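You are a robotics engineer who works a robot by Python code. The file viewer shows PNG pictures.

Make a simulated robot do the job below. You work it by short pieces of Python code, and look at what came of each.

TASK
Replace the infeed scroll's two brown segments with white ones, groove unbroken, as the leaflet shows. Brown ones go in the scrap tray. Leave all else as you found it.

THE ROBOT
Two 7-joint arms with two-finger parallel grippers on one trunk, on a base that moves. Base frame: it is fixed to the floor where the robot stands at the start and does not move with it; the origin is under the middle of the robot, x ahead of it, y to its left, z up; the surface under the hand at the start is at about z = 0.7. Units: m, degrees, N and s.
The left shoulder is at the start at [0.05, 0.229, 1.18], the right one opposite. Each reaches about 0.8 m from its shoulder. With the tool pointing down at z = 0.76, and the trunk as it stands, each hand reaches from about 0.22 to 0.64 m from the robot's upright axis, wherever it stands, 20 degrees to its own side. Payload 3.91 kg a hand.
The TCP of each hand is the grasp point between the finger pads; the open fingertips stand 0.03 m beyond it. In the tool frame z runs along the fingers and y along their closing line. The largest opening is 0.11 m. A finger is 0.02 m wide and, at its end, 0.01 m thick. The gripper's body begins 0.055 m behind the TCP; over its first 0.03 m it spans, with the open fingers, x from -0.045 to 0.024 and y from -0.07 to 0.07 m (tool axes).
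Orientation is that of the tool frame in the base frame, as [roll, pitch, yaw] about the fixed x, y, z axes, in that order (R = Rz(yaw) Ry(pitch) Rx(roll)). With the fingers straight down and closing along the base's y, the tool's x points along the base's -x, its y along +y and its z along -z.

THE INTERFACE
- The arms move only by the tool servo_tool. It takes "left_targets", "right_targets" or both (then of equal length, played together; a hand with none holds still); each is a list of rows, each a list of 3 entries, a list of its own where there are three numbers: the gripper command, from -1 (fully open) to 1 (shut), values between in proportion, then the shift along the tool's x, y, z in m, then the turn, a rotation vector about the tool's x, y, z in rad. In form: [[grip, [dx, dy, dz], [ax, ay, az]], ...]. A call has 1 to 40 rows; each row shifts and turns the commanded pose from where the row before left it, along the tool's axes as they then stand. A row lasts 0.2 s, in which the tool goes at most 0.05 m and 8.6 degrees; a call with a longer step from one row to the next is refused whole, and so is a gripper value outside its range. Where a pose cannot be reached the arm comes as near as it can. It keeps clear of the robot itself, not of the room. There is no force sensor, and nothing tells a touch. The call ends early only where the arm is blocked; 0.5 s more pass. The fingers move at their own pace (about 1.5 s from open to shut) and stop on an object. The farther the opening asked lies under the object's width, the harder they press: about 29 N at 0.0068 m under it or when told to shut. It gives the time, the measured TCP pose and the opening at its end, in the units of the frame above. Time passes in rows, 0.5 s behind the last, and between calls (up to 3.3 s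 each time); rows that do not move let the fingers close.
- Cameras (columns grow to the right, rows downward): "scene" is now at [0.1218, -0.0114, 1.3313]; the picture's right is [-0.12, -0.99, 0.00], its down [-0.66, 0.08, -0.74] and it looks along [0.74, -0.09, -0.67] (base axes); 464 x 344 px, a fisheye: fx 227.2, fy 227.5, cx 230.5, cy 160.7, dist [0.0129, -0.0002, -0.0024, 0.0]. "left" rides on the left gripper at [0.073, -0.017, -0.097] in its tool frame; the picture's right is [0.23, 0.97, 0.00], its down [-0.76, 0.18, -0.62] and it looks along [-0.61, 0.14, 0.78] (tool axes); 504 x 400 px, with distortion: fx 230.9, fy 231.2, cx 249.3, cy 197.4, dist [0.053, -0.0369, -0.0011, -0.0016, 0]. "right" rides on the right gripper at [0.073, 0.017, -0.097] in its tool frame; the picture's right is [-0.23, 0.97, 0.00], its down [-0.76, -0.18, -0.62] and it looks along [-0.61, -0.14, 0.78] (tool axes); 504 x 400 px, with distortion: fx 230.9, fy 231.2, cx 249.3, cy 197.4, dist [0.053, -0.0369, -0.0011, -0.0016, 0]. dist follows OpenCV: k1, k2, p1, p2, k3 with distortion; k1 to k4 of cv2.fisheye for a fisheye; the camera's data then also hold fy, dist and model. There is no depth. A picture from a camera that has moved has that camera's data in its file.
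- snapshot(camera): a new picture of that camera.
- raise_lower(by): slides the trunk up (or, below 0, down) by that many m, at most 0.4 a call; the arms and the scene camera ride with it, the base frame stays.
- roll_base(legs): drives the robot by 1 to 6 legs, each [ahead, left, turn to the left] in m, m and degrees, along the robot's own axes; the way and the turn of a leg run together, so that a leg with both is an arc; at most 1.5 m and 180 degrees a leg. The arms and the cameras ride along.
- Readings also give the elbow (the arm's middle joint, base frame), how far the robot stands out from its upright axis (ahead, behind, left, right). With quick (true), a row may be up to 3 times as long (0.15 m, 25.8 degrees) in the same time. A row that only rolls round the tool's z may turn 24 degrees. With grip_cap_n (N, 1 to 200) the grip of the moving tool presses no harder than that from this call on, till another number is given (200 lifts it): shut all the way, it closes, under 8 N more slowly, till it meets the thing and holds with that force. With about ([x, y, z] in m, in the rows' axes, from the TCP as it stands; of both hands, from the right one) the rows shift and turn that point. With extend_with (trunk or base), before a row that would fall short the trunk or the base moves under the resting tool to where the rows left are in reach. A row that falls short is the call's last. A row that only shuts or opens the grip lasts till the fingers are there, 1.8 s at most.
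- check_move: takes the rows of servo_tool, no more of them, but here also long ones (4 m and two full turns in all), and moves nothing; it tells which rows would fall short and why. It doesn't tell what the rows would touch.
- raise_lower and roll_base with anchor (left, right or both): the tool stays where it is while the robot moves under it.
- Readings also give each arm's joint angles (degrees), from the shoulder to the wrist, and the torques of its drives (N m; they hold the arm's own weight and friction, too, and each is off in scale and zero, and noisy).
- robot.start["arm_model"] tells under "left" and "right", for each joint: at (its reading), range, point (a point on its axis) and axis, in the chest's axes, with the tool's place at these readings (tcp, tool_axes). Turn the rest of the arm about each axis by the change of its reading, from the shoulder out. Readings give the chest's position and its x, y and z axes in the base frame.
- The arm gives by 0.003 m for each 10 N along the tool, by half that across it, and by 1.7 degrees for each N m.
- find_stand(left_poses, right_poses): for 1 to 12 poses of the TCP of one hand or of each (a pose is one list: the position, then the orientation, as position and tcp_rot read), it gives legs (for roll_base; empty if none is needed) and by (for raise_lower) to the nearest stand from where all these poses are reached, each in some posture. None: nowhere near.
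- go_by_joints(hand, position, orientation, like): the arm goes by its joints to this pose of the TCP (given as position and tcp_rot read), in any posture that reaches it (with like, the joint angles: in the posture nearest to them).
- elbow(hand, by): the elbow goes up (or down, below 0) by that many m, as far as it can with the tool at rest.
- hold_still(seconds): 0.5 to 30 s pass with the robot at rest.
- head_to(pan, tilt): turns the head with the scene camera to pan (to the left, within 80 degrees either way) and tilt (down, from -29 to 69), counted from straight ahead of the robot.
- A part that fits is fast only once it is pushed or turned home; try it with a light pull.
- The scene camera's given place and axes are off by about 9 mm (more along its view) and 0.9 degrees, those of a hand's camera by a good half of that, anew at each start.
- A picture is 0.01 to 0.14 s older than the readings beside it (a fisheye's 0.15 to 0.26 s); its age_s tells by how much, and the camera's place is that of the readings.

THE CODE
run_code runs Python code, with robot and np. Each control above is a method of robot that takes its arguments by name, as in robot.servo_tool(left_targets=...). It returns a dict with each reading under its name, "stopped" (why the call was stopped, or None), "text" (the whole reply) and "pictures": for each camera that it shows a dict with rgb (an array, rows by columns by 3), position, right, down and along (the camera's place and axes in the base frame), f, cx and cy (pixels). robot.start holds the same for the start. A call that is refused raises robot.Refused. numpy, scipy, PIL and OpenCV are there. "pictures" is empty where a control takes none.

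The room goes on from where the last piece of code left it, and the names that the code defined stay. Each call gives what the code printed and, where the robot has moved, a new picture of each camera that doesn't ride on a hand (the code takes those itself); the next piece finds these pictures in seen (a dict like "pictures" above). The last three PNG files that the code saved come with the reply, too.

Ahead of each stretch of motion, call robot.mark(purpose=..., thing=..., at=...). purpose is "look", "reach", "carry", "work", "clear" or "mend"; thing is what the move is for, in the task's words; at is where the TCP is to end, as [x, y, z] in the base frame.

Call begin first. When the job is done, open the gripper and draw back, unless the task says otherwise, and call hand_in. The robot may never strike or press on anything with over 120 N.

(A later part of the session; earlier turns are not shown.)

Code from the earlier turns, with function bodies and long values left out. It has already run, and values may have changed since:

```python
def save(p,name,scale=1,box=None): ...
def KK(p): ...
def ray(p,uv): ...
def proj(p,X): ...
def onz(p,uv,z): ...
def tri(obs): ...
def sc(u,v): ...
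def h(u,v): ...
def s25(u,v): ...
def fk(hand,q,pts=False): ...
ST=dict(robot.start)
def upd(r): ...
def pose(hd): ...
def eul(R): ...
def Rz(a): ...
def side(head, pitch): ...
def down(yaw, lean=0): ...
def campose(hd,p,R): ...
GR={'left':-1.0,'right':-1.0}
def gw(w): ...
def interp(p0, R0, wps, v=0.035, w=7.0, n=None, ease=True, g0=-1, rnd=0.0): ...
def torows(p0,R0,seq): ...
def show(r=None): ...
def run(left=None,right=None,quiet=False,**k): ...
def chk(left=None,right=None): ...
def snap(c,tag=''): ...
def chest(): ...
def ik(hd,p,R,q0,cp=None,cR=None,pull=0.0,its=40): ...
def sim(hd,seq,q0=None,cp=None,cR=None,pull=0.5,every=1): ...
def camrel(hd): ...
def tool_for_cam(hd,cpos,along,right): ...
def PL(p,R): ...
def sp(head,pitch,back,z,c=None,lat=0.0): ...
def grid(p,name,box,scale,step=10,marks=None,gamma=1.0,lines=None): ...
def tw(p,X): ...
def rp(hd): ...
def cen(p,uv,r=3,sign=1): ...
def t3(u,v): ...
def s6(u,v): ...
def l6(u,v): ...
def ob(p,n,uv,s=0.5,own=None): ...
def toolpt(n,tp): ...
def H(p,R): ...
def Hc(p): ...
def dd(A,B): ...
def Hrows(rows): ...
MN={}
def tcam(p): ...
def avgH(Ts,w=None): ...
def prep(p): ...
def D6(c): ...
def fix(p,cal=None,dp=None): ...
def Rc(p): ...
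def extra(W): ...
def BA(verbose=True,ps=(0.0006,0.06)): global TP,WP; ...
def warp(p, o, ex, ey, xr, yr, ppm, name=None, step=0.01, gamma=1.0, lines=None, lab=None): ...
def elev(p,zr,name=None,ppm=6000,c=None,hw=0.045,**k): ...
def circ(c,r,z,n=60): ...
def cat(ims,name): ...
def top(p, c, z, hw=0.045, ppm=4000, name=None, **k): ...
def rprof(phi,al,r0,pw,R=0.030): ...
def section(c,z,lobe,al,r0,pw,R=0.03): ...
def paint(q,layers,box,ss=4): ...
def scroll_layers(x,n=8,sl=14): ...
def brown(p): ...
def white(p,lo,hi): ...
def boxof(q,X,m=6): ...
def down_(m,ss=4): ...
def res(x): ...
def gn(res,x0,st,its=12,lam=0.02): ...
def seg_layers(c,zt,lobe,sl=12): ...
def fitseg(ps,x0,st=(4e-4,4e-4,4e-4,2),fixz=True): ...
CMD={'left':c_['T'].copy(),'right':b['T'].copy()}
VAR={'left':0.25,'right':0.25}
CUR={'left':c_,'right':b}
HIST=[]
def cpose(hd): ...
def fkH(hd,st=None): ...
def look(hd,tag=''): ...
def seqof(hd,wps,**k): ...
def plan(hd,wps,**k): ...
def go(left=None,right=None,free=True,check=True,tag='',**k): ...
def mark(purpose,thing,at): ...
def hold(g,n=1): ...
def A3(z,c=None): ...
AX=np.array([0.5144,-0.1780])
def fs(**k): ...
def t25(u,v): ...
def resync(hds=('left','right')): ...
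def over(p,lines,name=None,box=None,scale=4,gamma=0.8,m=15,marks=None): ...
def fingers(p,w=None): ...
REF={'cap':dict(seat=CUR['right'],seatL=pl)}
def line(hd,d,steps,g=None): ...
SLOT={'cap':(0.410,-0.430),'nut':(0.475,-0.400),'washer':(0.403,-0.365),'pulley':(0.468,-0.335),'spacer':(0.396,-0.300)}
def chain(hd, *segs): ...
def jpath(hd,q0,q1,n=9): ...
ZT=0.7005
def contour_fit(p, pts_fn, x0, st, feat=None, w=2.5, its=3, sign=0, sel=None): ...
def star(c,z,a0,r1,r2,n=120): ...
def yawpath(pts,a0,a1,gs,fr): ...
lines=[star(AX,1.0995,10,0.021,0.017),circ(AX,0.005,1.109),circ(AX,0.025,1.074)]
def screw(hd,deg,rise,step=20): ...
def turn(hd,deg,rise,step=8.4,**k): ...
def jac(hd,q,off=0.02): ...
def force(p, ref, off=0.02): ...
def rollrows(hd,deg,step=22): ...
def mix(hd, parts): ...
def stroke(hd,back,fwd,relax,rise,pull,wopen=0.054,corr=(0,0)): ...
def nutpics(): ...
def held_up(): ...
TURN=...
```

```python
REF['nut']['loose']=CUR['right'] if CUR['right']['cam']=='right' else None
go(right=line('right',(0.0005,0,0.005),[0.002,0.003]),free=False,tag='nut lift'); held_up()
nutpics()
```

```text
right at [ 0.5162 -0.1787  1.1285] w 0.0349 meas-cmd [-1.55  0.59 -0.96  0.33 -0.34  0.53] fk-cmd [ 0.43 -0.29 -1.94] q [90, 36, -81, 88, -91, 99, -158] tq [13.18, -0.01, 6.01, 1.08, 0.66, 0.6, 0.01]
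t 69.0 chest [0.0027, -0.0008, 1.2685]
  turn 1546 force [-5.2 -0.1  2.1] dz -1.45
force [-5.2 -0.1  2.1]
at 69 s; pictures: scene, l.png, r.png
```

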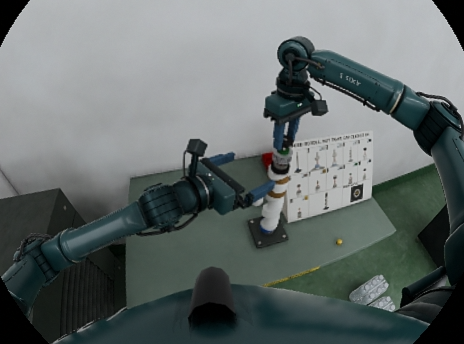

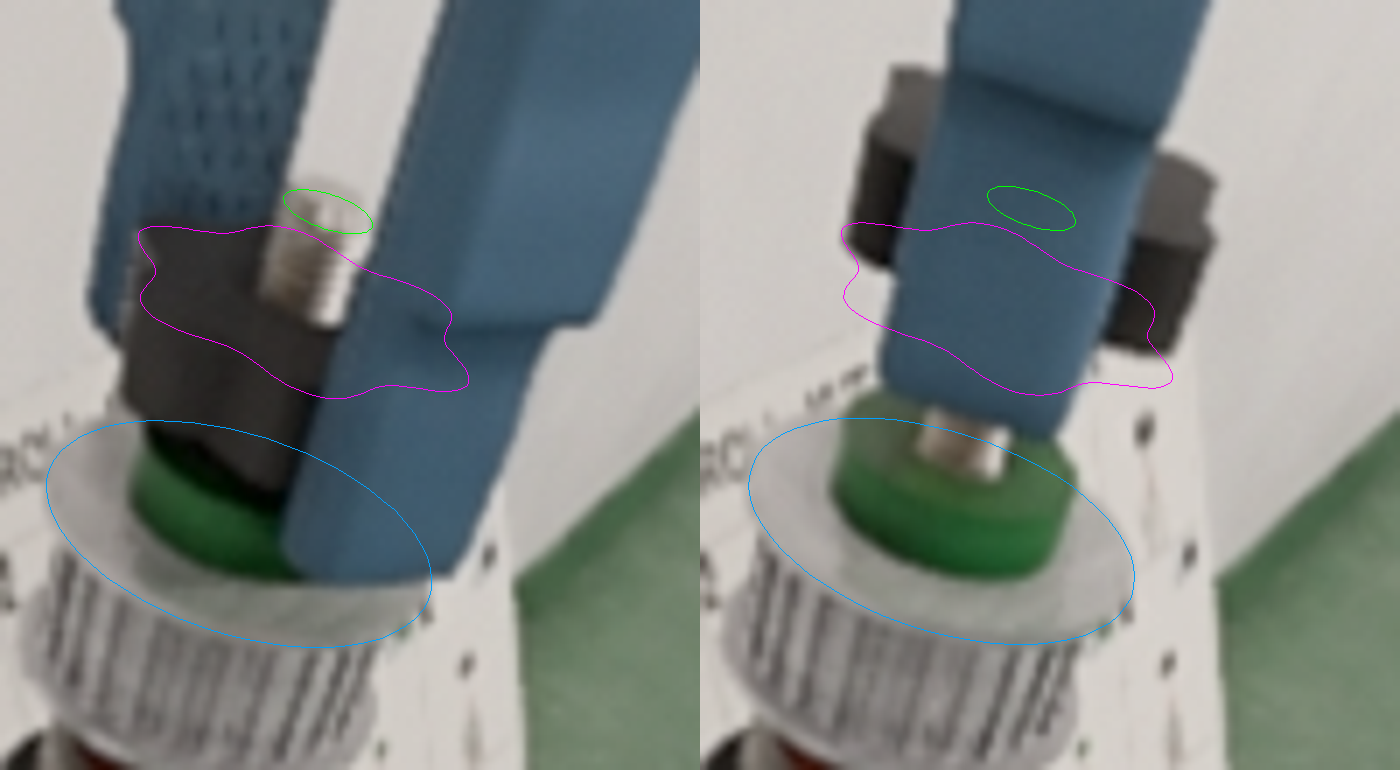

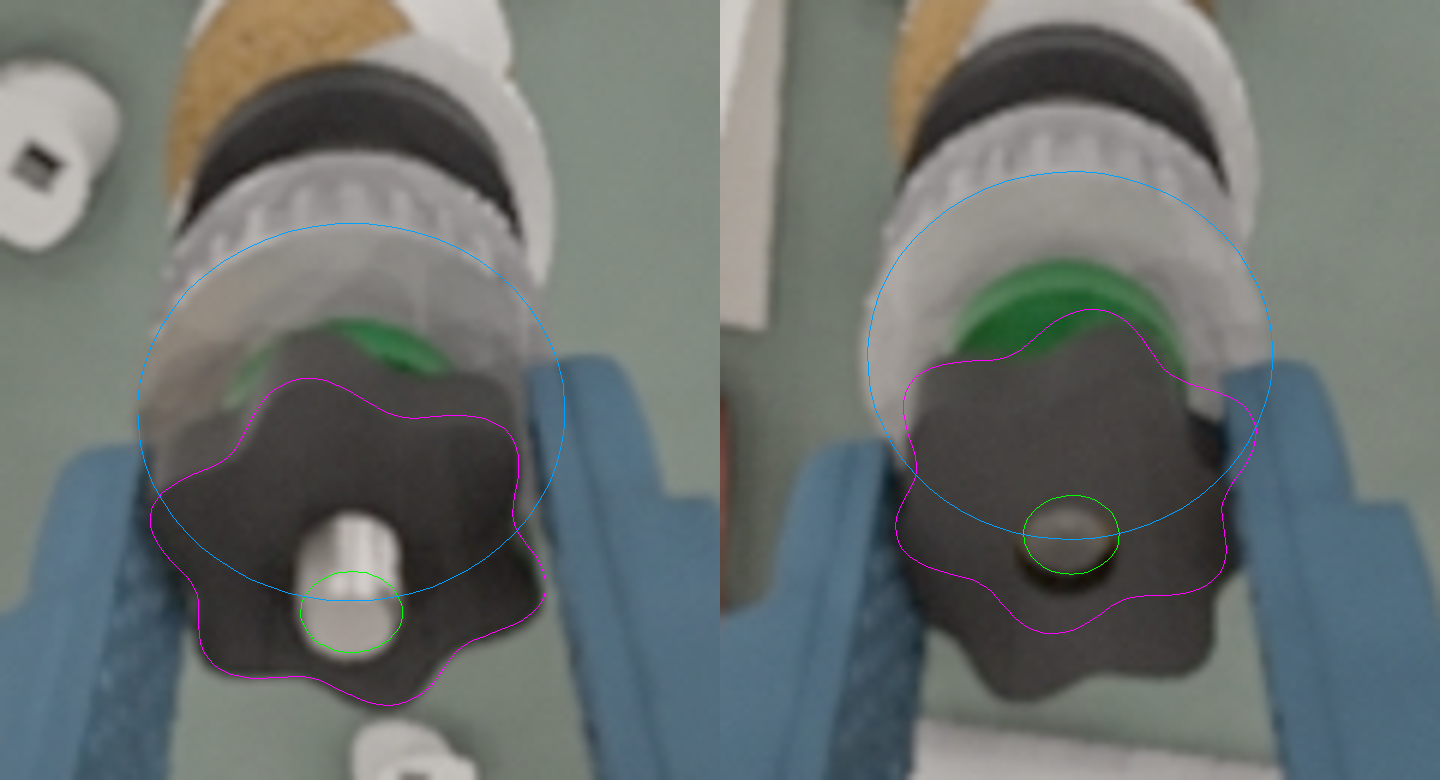

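```python
REF['nut']['lift']=HIST[-1]
mark('carry',"the scroll's nut",A3(ZT+0.035,SLOT['nut']))
go(right=line('right',(0.0003,0,0.024),[0.006,0.009,0.009]),tag='nut up'); held_up()
pr=CUR['right']; pl=look('left'); REF['nut'].update(up=pr,upL=pl)
elev(pl,(1.04,1.14),'l.png',ppm=9000,gamma=0.7)
over(pr,lines,'r.png',scale=6,box=(195,90,315,220),gamma=0.6)
```

```text
right at [ 0.5158 -0.1782  1.1521] w 0.0349 meas-cmd [-2.09  1.51 -1.16  0.2   0.08  0.28] fk-cmd [-0.52  0.65 -1.52] q [92, 36, -80, 86, -89, 101, -158] tq [13.59, -0.27, 5.95, 0.29, -0.07, 0.03, 0.04]
t 70.1 chest [0.002, -0.0007, 1.2685]
  turn 1546 force [-0.8 -0.1  1.1] dz -1.1600000000000001
at 70 s; pictures: scene, l.png, r.png
```

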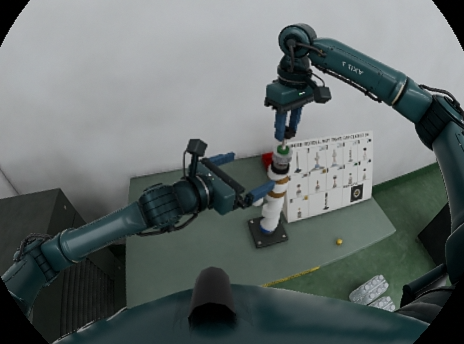

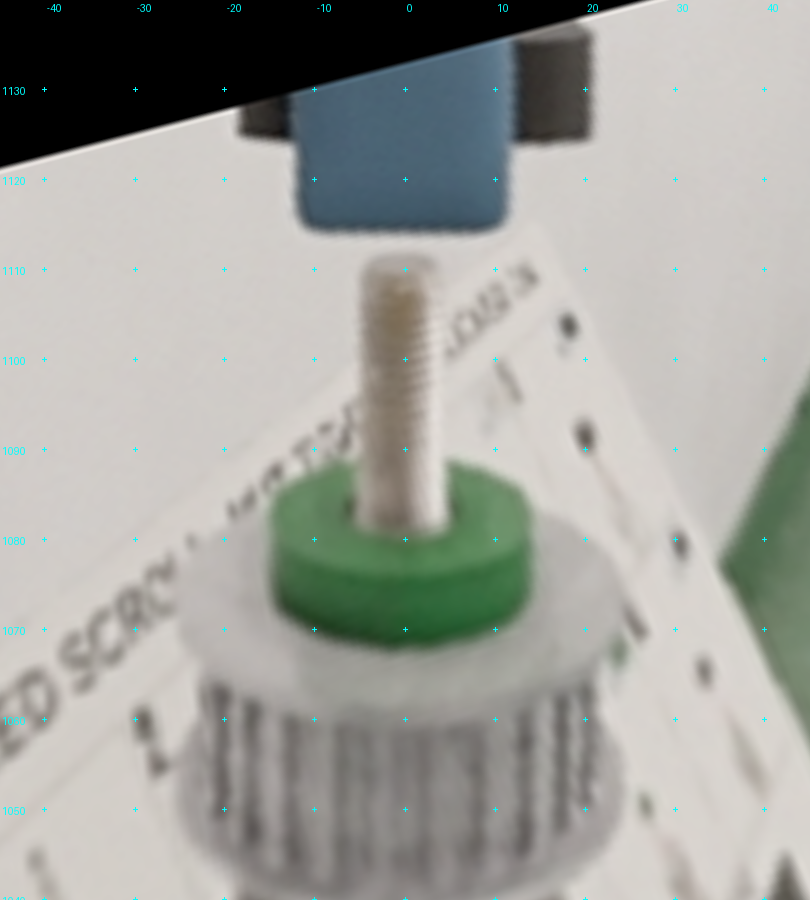

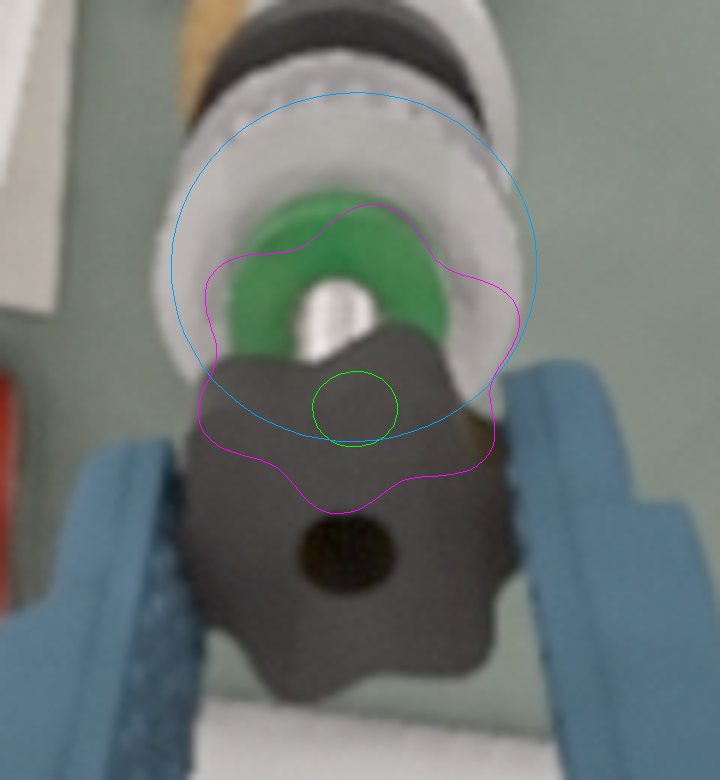

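```python
CMD['right']=avgH([CUR['right']['Tm'],CUR['right']['fk']],[2,1]); VAR['right']=0.25
def yawof(hd):
    R=CMD[hd][:3,:3]; return np.degrees(np.arctan2(R[1,1],R[0,1]))+90
def r_down(slot,z,a0,a1=96):
    s=np.array(slot); z0=CMD['right'][2,3]
    pts=[(0.488,-0.245,z0),(0.5*(0.47+s[0]),0.4*(-0.27)+0.6*s[1]-0.01,1.04),A3(z+0.08,s),A3(z+0.012,s)]
    return chain('right',(yawpath(pts,a0,a1,[None]*4,[0.12,0.45,1,1]),dict(v=0.04,w=8.4,rnd=1.2)),([(A3(z,s),side(a1,90))],dict(n=2)))[0]
a0=yawof('right')%360; print(a0)
zn=ZT+0.0315
go(right=r_down(SLOT['nut'],zn,a0),tag='nut set'); REF['nut']['set']=CUR['right']
mark('clear',"the scroll's nut",A3(zn+0.06,SLOT['nut']))
go(right=hold(gw(0.056)),tag='nut free'); REF['nut']['free']=CUR['right']
cat([over(p,[],None,scale=6,box=(195,110,315,225),gamma=0.6) for p in(REF['nut']['set'],REF['nut']['free'])],'r.png')
```

```text
209.27187135833975
right at [ 0.4741 -0.4013  0.7324] w 0.0349 meas-cmd [-1.51 -2.09  0.69 -0.18 -0.07 -0.12] fk-cmd [ 0.29 -0.61  1.17] q [48, 40, -85, 47, -99, 52, -88] tq [10.9, 4.61, 3.38, 0.53, -0.17, -0.06, 0.04]
t 74.3 chest [0.0009, -0.0005, 1.2737]
right at [ 0.4741 -0.4013  0.7324] w 0.0554 meas-cmd [ 0.67 -0.36  1.52 -0.15 -0.06  0.  ] fk-cmd [0.77 0.82 2.33] q [48, 40, -85, 47, -99, 52, -87] tq [11.08, 4.49, 3.48, 0.15, -0.07, -0.03, -0.02]
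t 75.1 chest [0.0008, -0.0005, 1.2737]
at 75 s; pictures: scene, r.png
```

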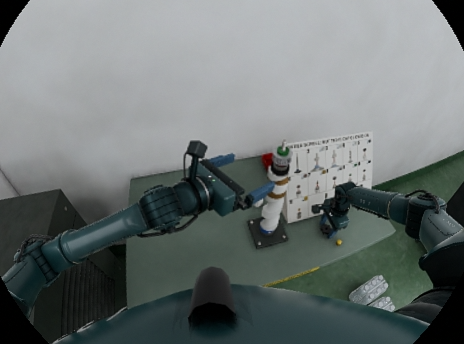

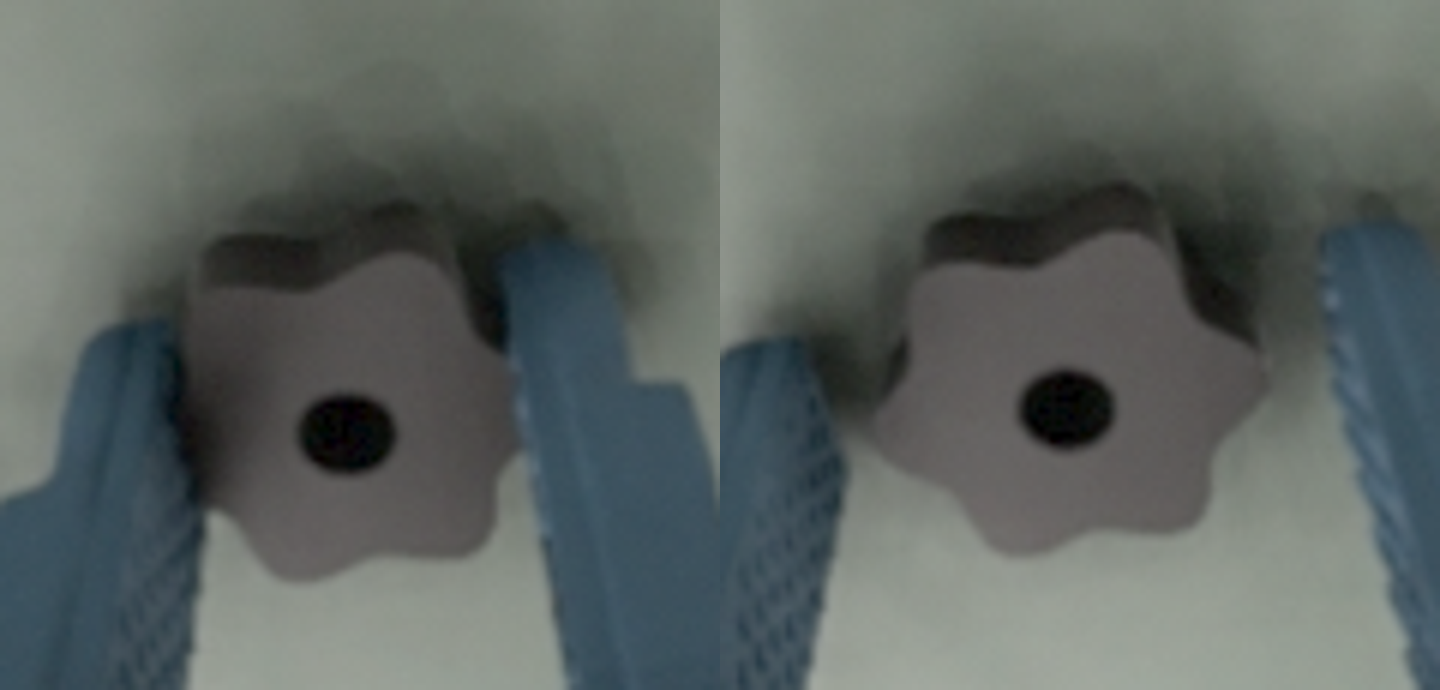

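```python
for p in HIST:
    if p['cam']=='right': print('%-10s'%p['tag'],'read-fk',dd(p['fk'],H(*p['hp']))[:3],'cam-fk',dd(p['fk'],tcam(p))[:3],'rot',dd(p['fk'],p['Tm'])[3:],p['chest'])
A_=np.array([np.r_[dd(p['fk'],H(*p['hp']))[:3],dd(p['fk'],tcam(p))[:3]] for p in HIST if p['cam']=='right'])
print(A_.mean(0),A_.std(0)); print(np.cov(A_.T).round(2))
```

```text
read-fk [0.48 0.27 0.54] cam-fk [1.02 0.13 0.17] rot [0.04 0.01 0.03] [-0.0002  0.0001  1.2707]
cap hover  read-fk [ 0.02 -0.17  0.09] cam-fk [ 0.01 -1.73  1.92] rot [ 0.03 -0.06  0.06] [-0.0005  0.0002  1.2711]
cap grip   read-fk [ 0.73 -0.07 -1.36] cam-fk [ 0.71 -1.77  0.98] rot [-0.09  0.06 -0.06] [-0.0003  0.0001  1.2711]
cap up     read-fk [-0.49 -1.8  -1.33] cam-fk [ 0.9  -1.19  0.83] rot [0.02 0.11 0.02] [-0.0002  0.0001  1.2711]
           read-fk [-0.13  1.59  0.41] cam-fk [ 0.69 -0.82  0.09] rot [ 0.04  0.02 -0.12] [-0.0001  0.0002  1.2709]
           read-fk [ 1.42 -1.42  0.38] cam-fk [ 1.1  -1.72  0.95] rot [-0.02 -0.06 -0.05] [-0.0001  0.0003  1.2708]
cap set    read-fk [ 0.65  0.09 -1.29] cam-fk [ 0.18 -0.07 -0.14] rot [ 0.13 -0.15  0.03] [-0.0001  0.0002  1.2715]
cap free   read-fk [ 0.73 -0.09 -1.24] cam-fk [ 1.48 -1.37 -1.19] rot [ 0.07 -0.08  0.01] [-0.0002  0.0002  1.2715]
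nut hover  read-fk [-0.63 -0.83 -0.51] cam-fk [-0.06  0.21  1.37] rot [-0.09 -0.07  0.06] [ 0.0008 -0.0004  1.2731]
nut grip   read-fk [ 0.6   1.82 -0.86] cam-fk [0.76 0.2  0.16] rot [ 0.03  0.03 -0.06] [ 0.0001 -0.0016  1.2686]
nut 120    read-fk [ 0.3   1.5  -0.55] cam-fk [-0.34  1.19  0.59] rot [-0.03  0.06 -0.08] [ 0.0002 -0.0017  1.2686]
nut 322    read-fk [-0.19  0.08 -0.06] cam-fk [ 0.03 -1.74  0.59] rot [0.02 0.07 0.11] [ 0.001  -0.      1.2697]
nut 646    read-fk [-0.98  1.15  0.36] cam-fk [ 0.18 -0.13 -0.08] rot [ 0.06 -0.08 -0.01] [ 0.0013 -0.0005  1.2737]
nut 946    read-fk [-0.71  1.06  0.48] cam-fk [-0.05 -0.06 -0.55] rot [-0.   -0.06 -0.07] [ 0.0011 -0.0007  1.2737]
nut 1246   read-fk [ 1.56 -0.06 -0.27] cam-fk [1.66 0.08 0.66] rot [ 0.03 -0.01 -0.1 ] [ 0.0002 -0.0002  1.2706]
nut        read-fk [-2.28  1.35  0.6 ] cam-fk [-0.55 -0.63  1.  ] rot [ 0.04 -0.05  0.08] [ 0.0025 -0.0009  1.2685]
nut lift   read-fk [-2.52  1.29  0.48] cam-fk [-1.44  0.46  1.48] rot [ 0.03 -0.03  0.09] [ 0.0027 -0.0008  1.2685]
nut up     read-fk [-0.53  0.99  0.92] cam-fk [-1.32 -0.2   0.52] rot [ 0.03  0.06 -0.09] [ 0.002  -0.0007  1.2685]
nut set    read-fk [-0.69  0.67 -1.29] cam-fk [-1.1  -1.12 -0.5 ] rot [ 0.05  0.04 -0.01] [ 0.0009 -0.0005  1.2737]
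nut free   read-fk [-0.16 -1.06 -0.44] cam-fk [-0.03 -1.32 -1.17] rot [-0.11  0.06 -0.06] [ 0.0008 -0.0005  1.2737]
[-0.141   0.318  -0.247   0.1915 -0.58    0.384 ] [1.0175 1.0157 0.7498 0.847  0.8527 0.8119]
[[ 1.09 -0.39 -0.29  0.68 -0.18 -0.16]
 [-0.39  1.09  0.27 -0.36  0.49 -0.07]
 [-0.29  0.27  0.59 -0.19  0.14  0.16]
 [ 0.68 -0.36 -0.19  0.76 -0.18 -0.12]
 [-0.18  0.49  0.14 -0.18  0.77  0.03]
 [-0.16 -0.07  0.16 -0.12  0.03  0.69]]
at 75 s; pictures: none, as the robot has not moved
```

```python
BXY=[[np.array(p['chest'][:2]) for p in HIST]]
def look(hd,tag=''):
    p=prep(snap(hd,tag)); p['q']=np.array(ST[hd+'_joint angles']); p['w']=ST[hd+'_grip_width']; p['tq']=np.array(ST[hd+'_joint torques']); p['chest']=np.array(ST['chest position'])
    if not len(BXY[-1]) or np.linalg.norm(BXY[-1][-1]-p['chest'][:2])>3e-4: BXY[-1].append(p['chest'][:2].copy())
    F=fkH(hd); F[:2,3]+=np.mean(BXY[-1],axis=0)-p['chest'][:2]; p['fk']=F
    p['T']=avgH([H(*p['hp']),tcam(p),F]); p['C0']=p['T']@MN[hd]; p['Tm']=p['T'].copy(); CUR[hd]=p; return p
def go(left=None,right=None,free=True,check=True,tag='',**k):
    if check:
        n=max(len(left or []),len(right or [])); aa={}
        for hd,rw in(('left',left),('right',right)):
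            if rw: aa[hd+'_targets']=list(rw)+[[rw[-1][0],[0,0,0],[0,0,0]]]*(n-len(rw))
        t=robot.check_move(**aa)['text']
        if 'every row is in reach' not in t: print(t); raise RuntimeError('not in reach')
    z0=ST['chest position'][2]; r=run(left,right,quiet=True,**k); dz=abs(ST['chest position'][2]-z0)
    for hd,rw in(('left',left),('right',right)):
        if not rw: continue
        CMD[hd]=CMD[hd]@Hrows(rw); p=look(hd,tag); e=dd(CMD[hd],p['Tm'])
        path=sum(np.linalg.norm(x[1])+0.1*np.linalg.norm(x[2]) for x in rw)
        if r['stopped']: CMD[hd]=p['Tm'].copy(); VAR[hd]=0.2
        elif free:
            VAR[hd]+=0.04+min(path,0.4)*1.5+(2 if dz>0.0015 else 0); g=VAR[hd]/(VAR[hd]+0.2); VAR[hd]*=1-g
            CMD[hd]=avgH([CMD[hd],p['Tm']],[1-g+1e-9,g]); p['T']=CMD[hd].copy(); p['C0']=p['T']@MN[hd]
        p['cmd']=CMD[hd].copy(); HIST.append(p)
        print(hd,'at',CMD[hd][:3,3],'w',p['w'],'meas-cmd',e,'q',p['q'].round().astype(int).tolist(),'tq',p['tq'].tolist())
    print('t',ST['time_s'],'chest',ST['chest position'])
    if r['stopped']: raise RuntimeError('stopped')
    return r
p=look('right'); CMD['right']=p['Tm'].copy(); VAR['right']=0.2; REF['nut']['free']=p; p['cmd']=CMD['right'].copy()
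def r_up(zend,w,a1=96,zc=1.152,wmid=None):
    p0,R0=cpose('right'); a0=yawof('right'); a0=a1+(a0-a1+180)%360-180
    pts=[p0+[0,0,0.05],(0.5*(0.47+p0[0]),0.4*(-0.27)+0.6*p0[1]-0.01,1.03),(0.488,-0.25,zc),A3(zc+0.002),A3(zend)]
    return chain('right',(yawpath(pts,a0,a1,[None,gw(w),gw(w),gw(w),gw(w)],[0,0.5,0.9,1,1]),dict(v=0.038,w=8.4,rnd=0.7)))
rows,sq=r_up(1.116,0.046)
print([np.round(s[0],3).tolist() for s in sq[-7:]])
mark('reach',"the scroll's green washer",A3(1.106))
go(right=rows,tag='washer hover')
pr=CUR['right']; pl=look('left')
lines=[circ(AX,0.0145,1.083),circ(AX,0.005,1.1095),circ(AX,0.025,1.074)]
over(pr,lines+fingers(pr),'r.png',scale=6,gamma=0.7); elev(pl,(1.04,1.14),'l.png',ppm=9000,gamma=0.7,lines=lines+fingers(pr))
```

```text
[[0.48, -0.306, 1.09], [0.483, -0.282, 1.116], [0.488, -0.257, 1.141], [0.496, -0.227, 1.152], [0.508, -0.195, 1.152], [0.514, -0.178, 1.134], [0.514, -0.178, 1.116]]
right at [ 0.515  -0.177   1.1139] w 0.0463 meas-cmd [ 0.78  1.21 -2.64 -0.12 -0.15 -0.11] q [85, 36, -78, 87, -94, 99, -45] tq [12.97, 0.28, 6.25, 0.73, -0.18, -0.14, -0.04]
t 79.0 chest [0.0008, -0.0004, 1.2738]
at 79 s; pictures: scene, r.png, l.png
```

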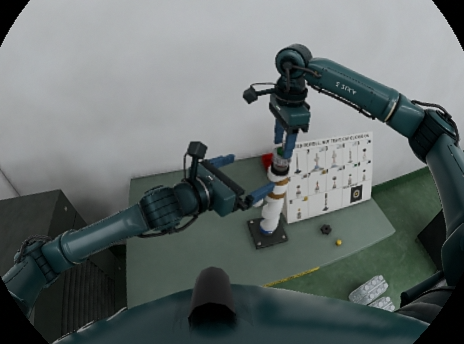

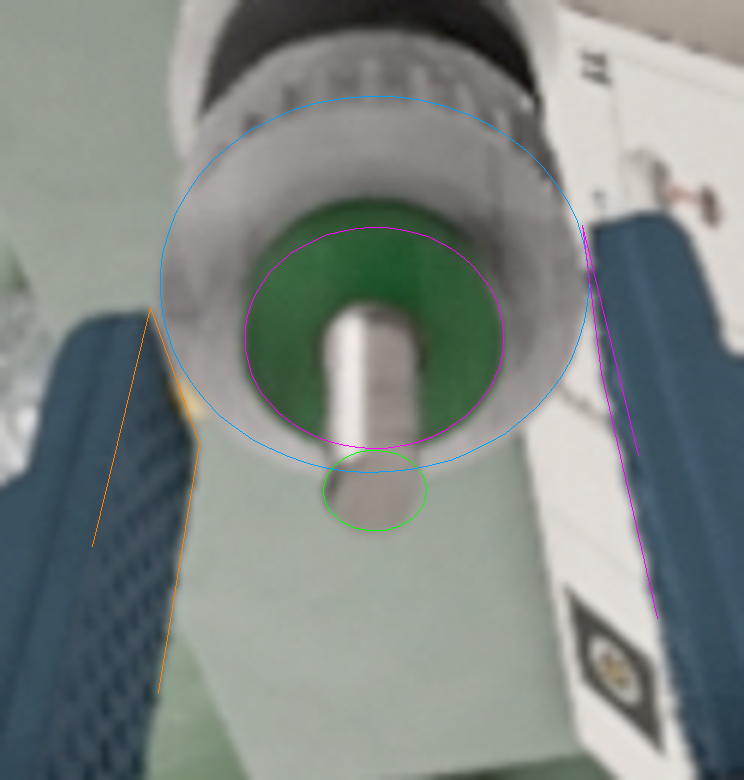

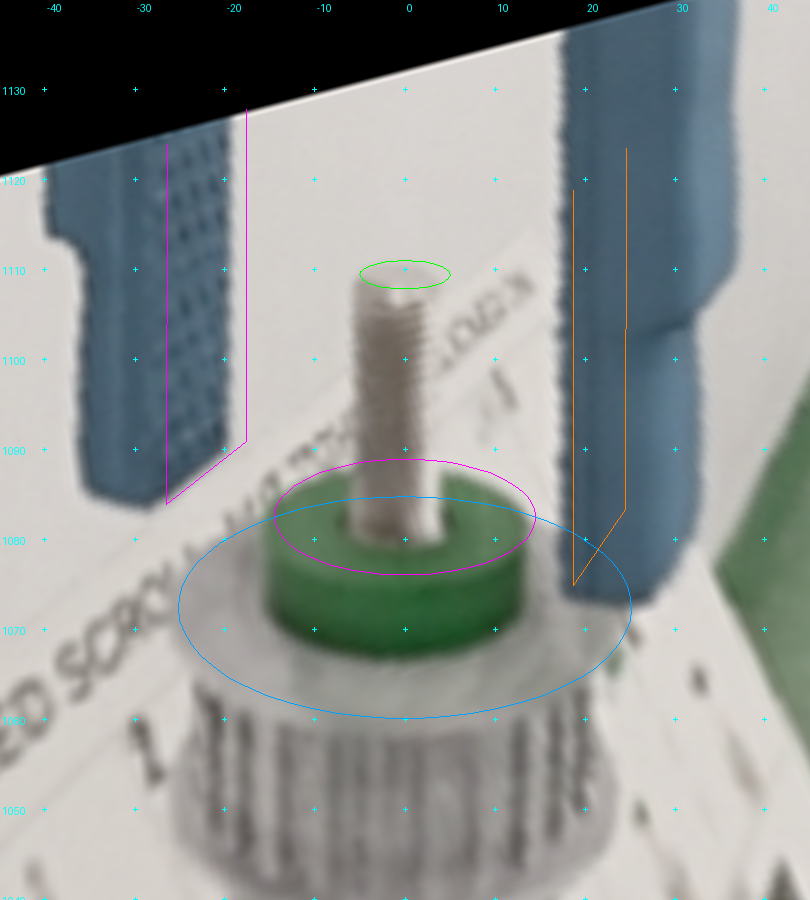

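```python
REF['washer']=dict(hover=pr,hoverL=pl)
rows,_=chain('right',([(A3(1.1062),side(96,90),gw(0.040))],dict(n=2)))
go(right=rows+hold(1.0),tag='washer grip',grip_cap_n=20,free=False); REF['washer']['seat']=CUR['right']; REF['washer']['seatL']=look('left')
print(force(CUR['right'],REF['washer']['hover']))
assert 0.024<ST['right_grip_width']<0.031
mark('carry',"the scroll's green washer",A3(ZT+0.032,SLOT['washer']))
go(right=line('right',(0,0,1),[0.006,0.013,0.016,0.011]),tag='washer up'); REF['washer']['up']=CUR['right']; REF['washer']['upL']=look('left')
cat([over(REF['washer'][k],lines,None,scale=6,box=(195,90,315,220),gamma=0.7) for k in('seat','up')],'r.png')
cat([elev(REF['washer'][k],(1.04,1.14),None,ppm=8000,gamma=0.7) for k in('seatL','upL')],'l.png')
```

```text
right at [ 0.5144 -0.178   1.1062] w 0.0291 meas-cmd [ 0.46 -0.67 -0.56 -0.03  0.35 -0.05] q [85, 36, -78, 87, -95, 99, -45] tq [13.25, 0.14, 6.2, 0.55, -0.06, 0.01, -0.01]
t 80.3 chest [0.0009, -0.0004, 1.2738]
[-0.9 -0.2  0.7]
right at [ 0.5156 -0.1786  1.1529] w 0.0291 meas-cmd [ 2.15 -1.07  1.28 -0.07  0.3  -0.09] q [89, 35, -76, 86, -92, 104, -46] tq [13.75, -0.68, 5.97, -0.1, -0.03, 0.03, -0.07]
t 81.5 chest [0.0007, -0.0004, 1.2738]
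at 81 s; pictures: scene, r.png, l.png
```

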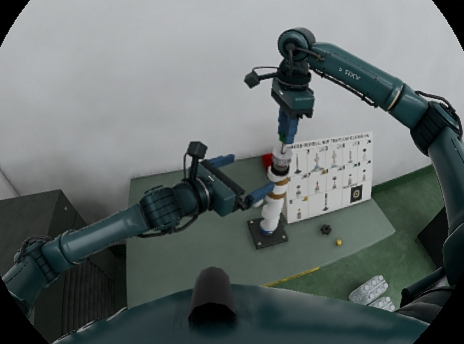

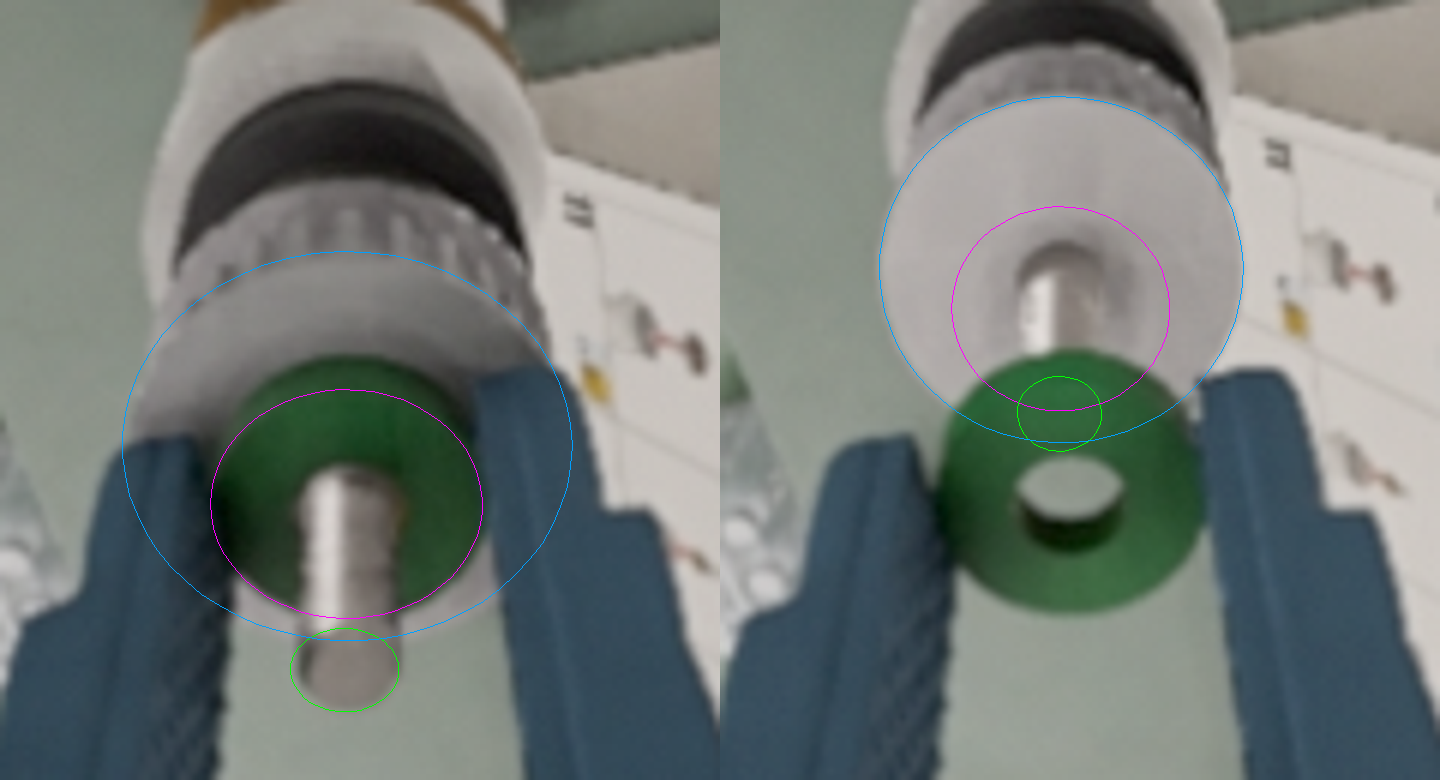

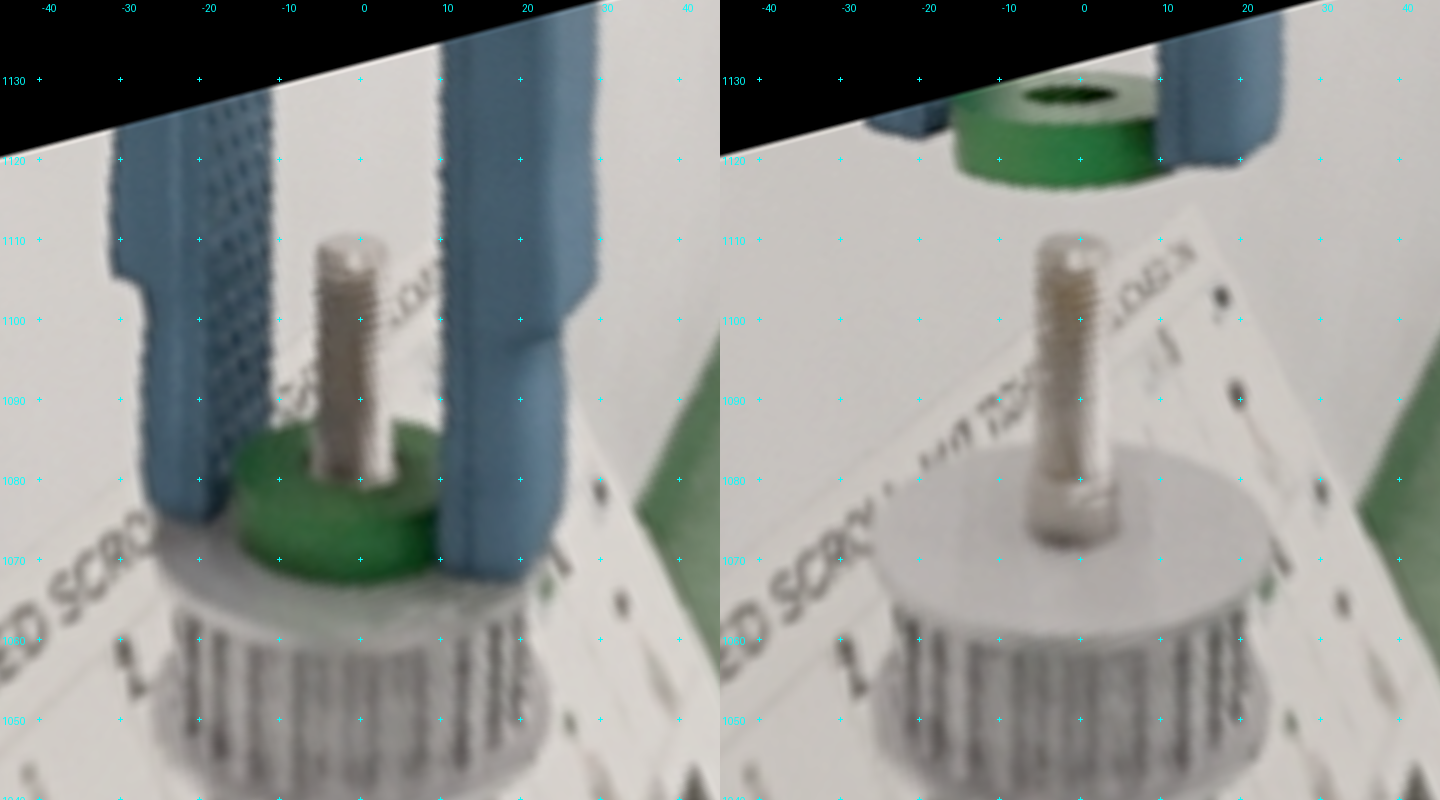

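```python
def r_place(name,off,wopen,label):
    s=np.array(SLOT[name]); z=ZT+off; z0=CMD['right'][2,3]; a0=96+(yawof('right')-96+180)%360-180
    pts=[(0.488,-0.245,z0),(0.5*(0.47+s[0]),0.4*(-0.27)+0.6*s[1]-0.01,1.04),A3(z+0.08,s),A3(z+0.006,s)]
    go(right=chain('right',(yawpath(pts,a0,96,[None]*4,[0.12,0.45,1,1]),dict(v=0.04,w=8.4,rnd=1.2)))[0],tag=name+' low'); REF[name]['low']=CUR['right']
    p0,R0=cpose('right')
    go(right=plan('right',[((p0[0],p0[1],z),None)],n=2)+hold(GR['right'])+hold(gw(wopen)),tag=name+' free'); REF[name]['free']=CUR['right']
    mark('clear',label,A3(z+0.06,s))
    cat([over(REF[name][k],[],None,scale=6,box=(195,100,315,225),gamma=0.6) for k in('low','free')],'t.png')
r_place('washer',0.032,0.046,"the scroll's green washer")
mark('reach',"the scroll's pulley",A3(1.086))
go(right=r_up(1.112,0.066)[0],tag='pulley hover')
pr=CUR['right']; pl=look('left'); REF['pulley']=dict(hover=pr,hoverL=pl)
lines=[circ(AX,0.025,1.074),circ(AX,0.005,1.1095),circ(AX,0.025,1.051)]
over(pr,lines+fingers(pr),'r.png',scale=5,gamma=0.7); elev(pl,(1.02,1.12),'l.png',ppm=9000,gamma=0.7,lines=lines+fingers(pr))
```

```text
right at [ 0.4017 -0.3651  0.7396] w 0.0272 meas-cmd [-1.35 -0.16  1.14  0.06 -0.02 -0.08] q [48, 52, -93, 75, -109, 49, -65] tq [9.6, 4.89, 4.26, 1.39, -0.03, -0.01, -0.03]
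t 85.0 chest [-0.0001, -0.0, 1.2689]
right at [ 0.4023 -0.3653  0.7317] w 0.0461 meas-cmd [ 1.   -0.37 -1.54 -0.03  0.01 -0.05] q [47, 51, -93, 73, -109, 48, -66] tq [8.82, 4.72, 4.1, 1.05, -0.13, 0.01, 0.01]
t 86.1 chest [-0.0001, 0.0001, 1.2688]
right at [ 0.5146 -0.1789  1.1123] w 0.0659 meas-cmd [ 0.26 -1.    0.34 -0.07  0.13 -0.15] q [86, 36, -79, 87, -94, 99, -45] tq [12.89, 0.23, 6.2, 0.59, -0.16, -0.13, -0.05]
t 90.0 chest [0.0, 0.0005, 1.2727]
at 90 s; pictures: scene, t.png, r.png, l.png
```

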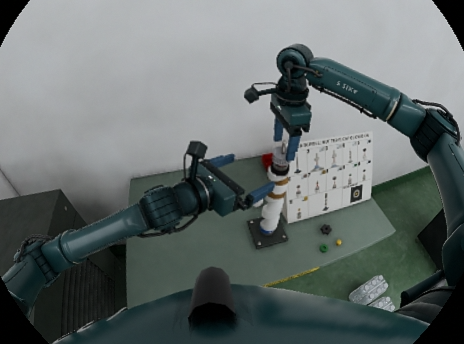

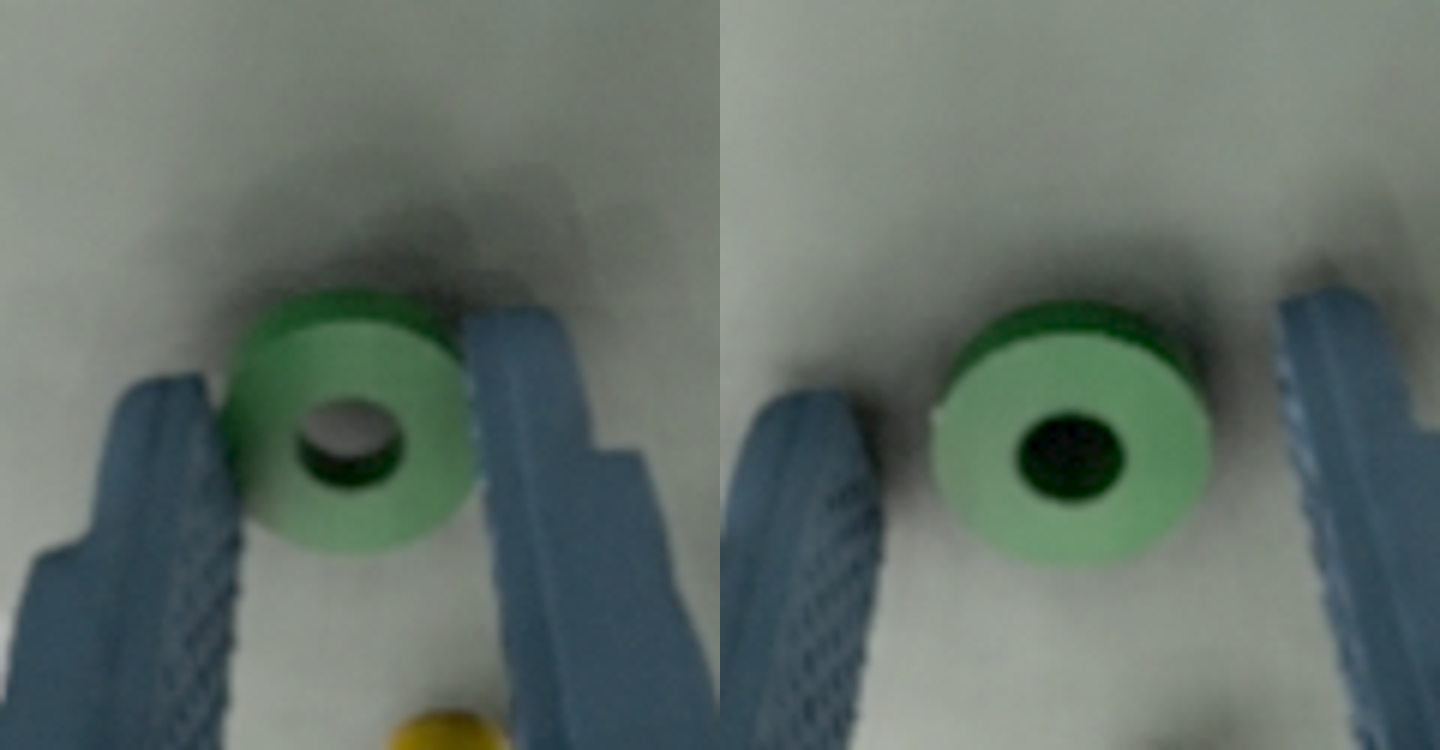

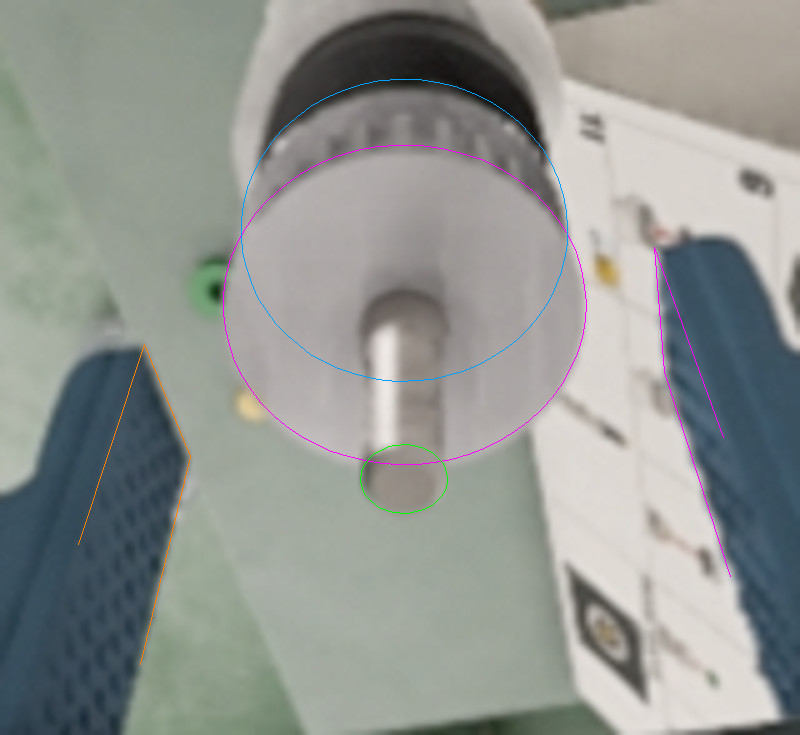

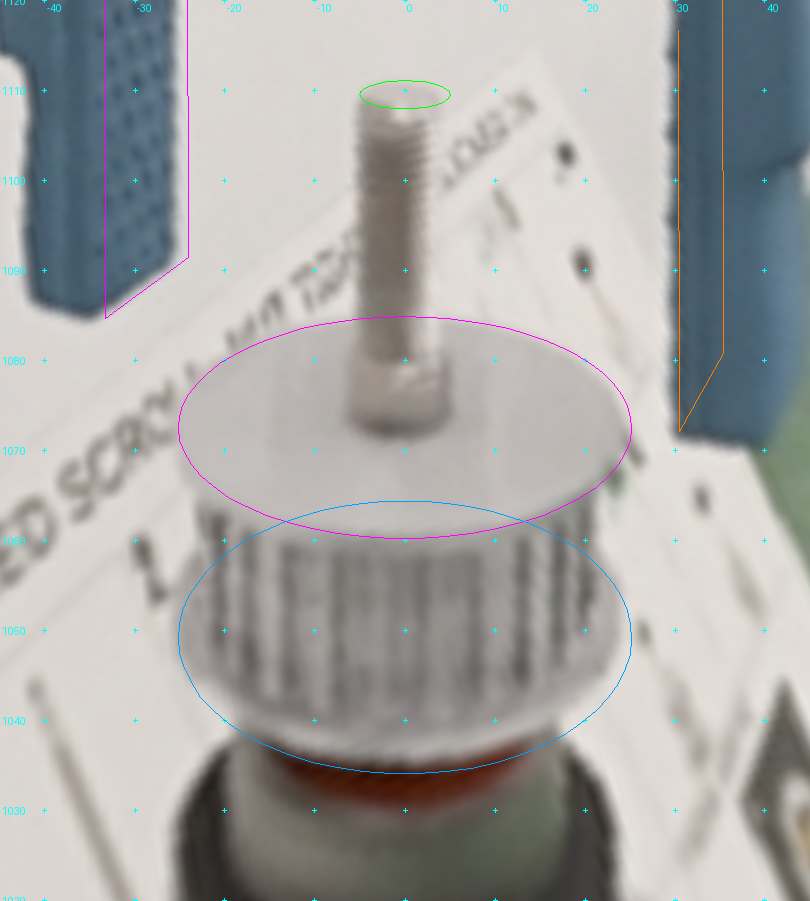

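```python
ZT=0.701
def r_take(name,zg,wpre,wr,zbot,label,cap=20):
    rows,_=chain('right',([(A3(zg),side(96,90),gw(wpre))],dict(v=0.014,ease=False)))
    go(right=rows+hold(1.0),tag=name+' grip',grip_cap_n=cap,free=False); p=REF[name]['seat']=CUR['right']; REF[name]['seatL']=look('left')
    f=force(p,REF[name]['hover']); print('force',f)
    assert wr[0]<ST['right_grip_width']<wr[1]
    REF[name]['off']=(p['Tm'][2,3]+zg)/2-zbot
    mark('carry',label,A3(ZT+REF[name]['off'],SLOT[name]))
    up=1.120-zbot; n=int(np.ceil((up-0.006)/0.018))
    go(right=line('right',(0,0,1),[0.006]+[(up-0.006)/n]*n),tag=name+' up'); REF[name]['up']=CUR['right']; REF[name]['upL']=look('left')
    cat([over(REF[name][k],lines,None,scale=6,box=(195,90,315,220),gamma=0.7) for k in('seat','up')],'r.png')
    cat([elev(REF[name][k],(1.02,1.14),None,ppm=8000,gamma=0.7) for k in('seatL','upL')],'l.png')
r_take('pulley',1.0845,0.062,(0.04,0.052),1.052,"the scroll's pulley")
```

```text
right at [ 0.5144 -0.178   1.0845] w 0.0497 meas-cmd [ 0.22 -0.1   0.59  0.32  0.04  0.4 ] q [83, 36, -80, 88, -96, 96, -46] tq [12.7, 0.34, 6.37, 0.69, -0.06, -0.1, -0.04]
t 91.5 chest [0.0, 0.0004, 1.2727]
force [-0.5  0.2  0.1]
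right at [ 0.514  -0.1794  1.152 ] w 0.0493 meas-cmd [-0.59 -2.28 -0.73  0.36  0.06  0.44] q [89, 36, -76, 87, -91, 103, -46] tq [14.21, -0.7, 6.49, 0.07, -0.03, 0.03, 0.04]
t 93.0 chest [0.0001, 0.0004, 1.2727]
at 93 s; pictures: scene, r.png, l.png
```

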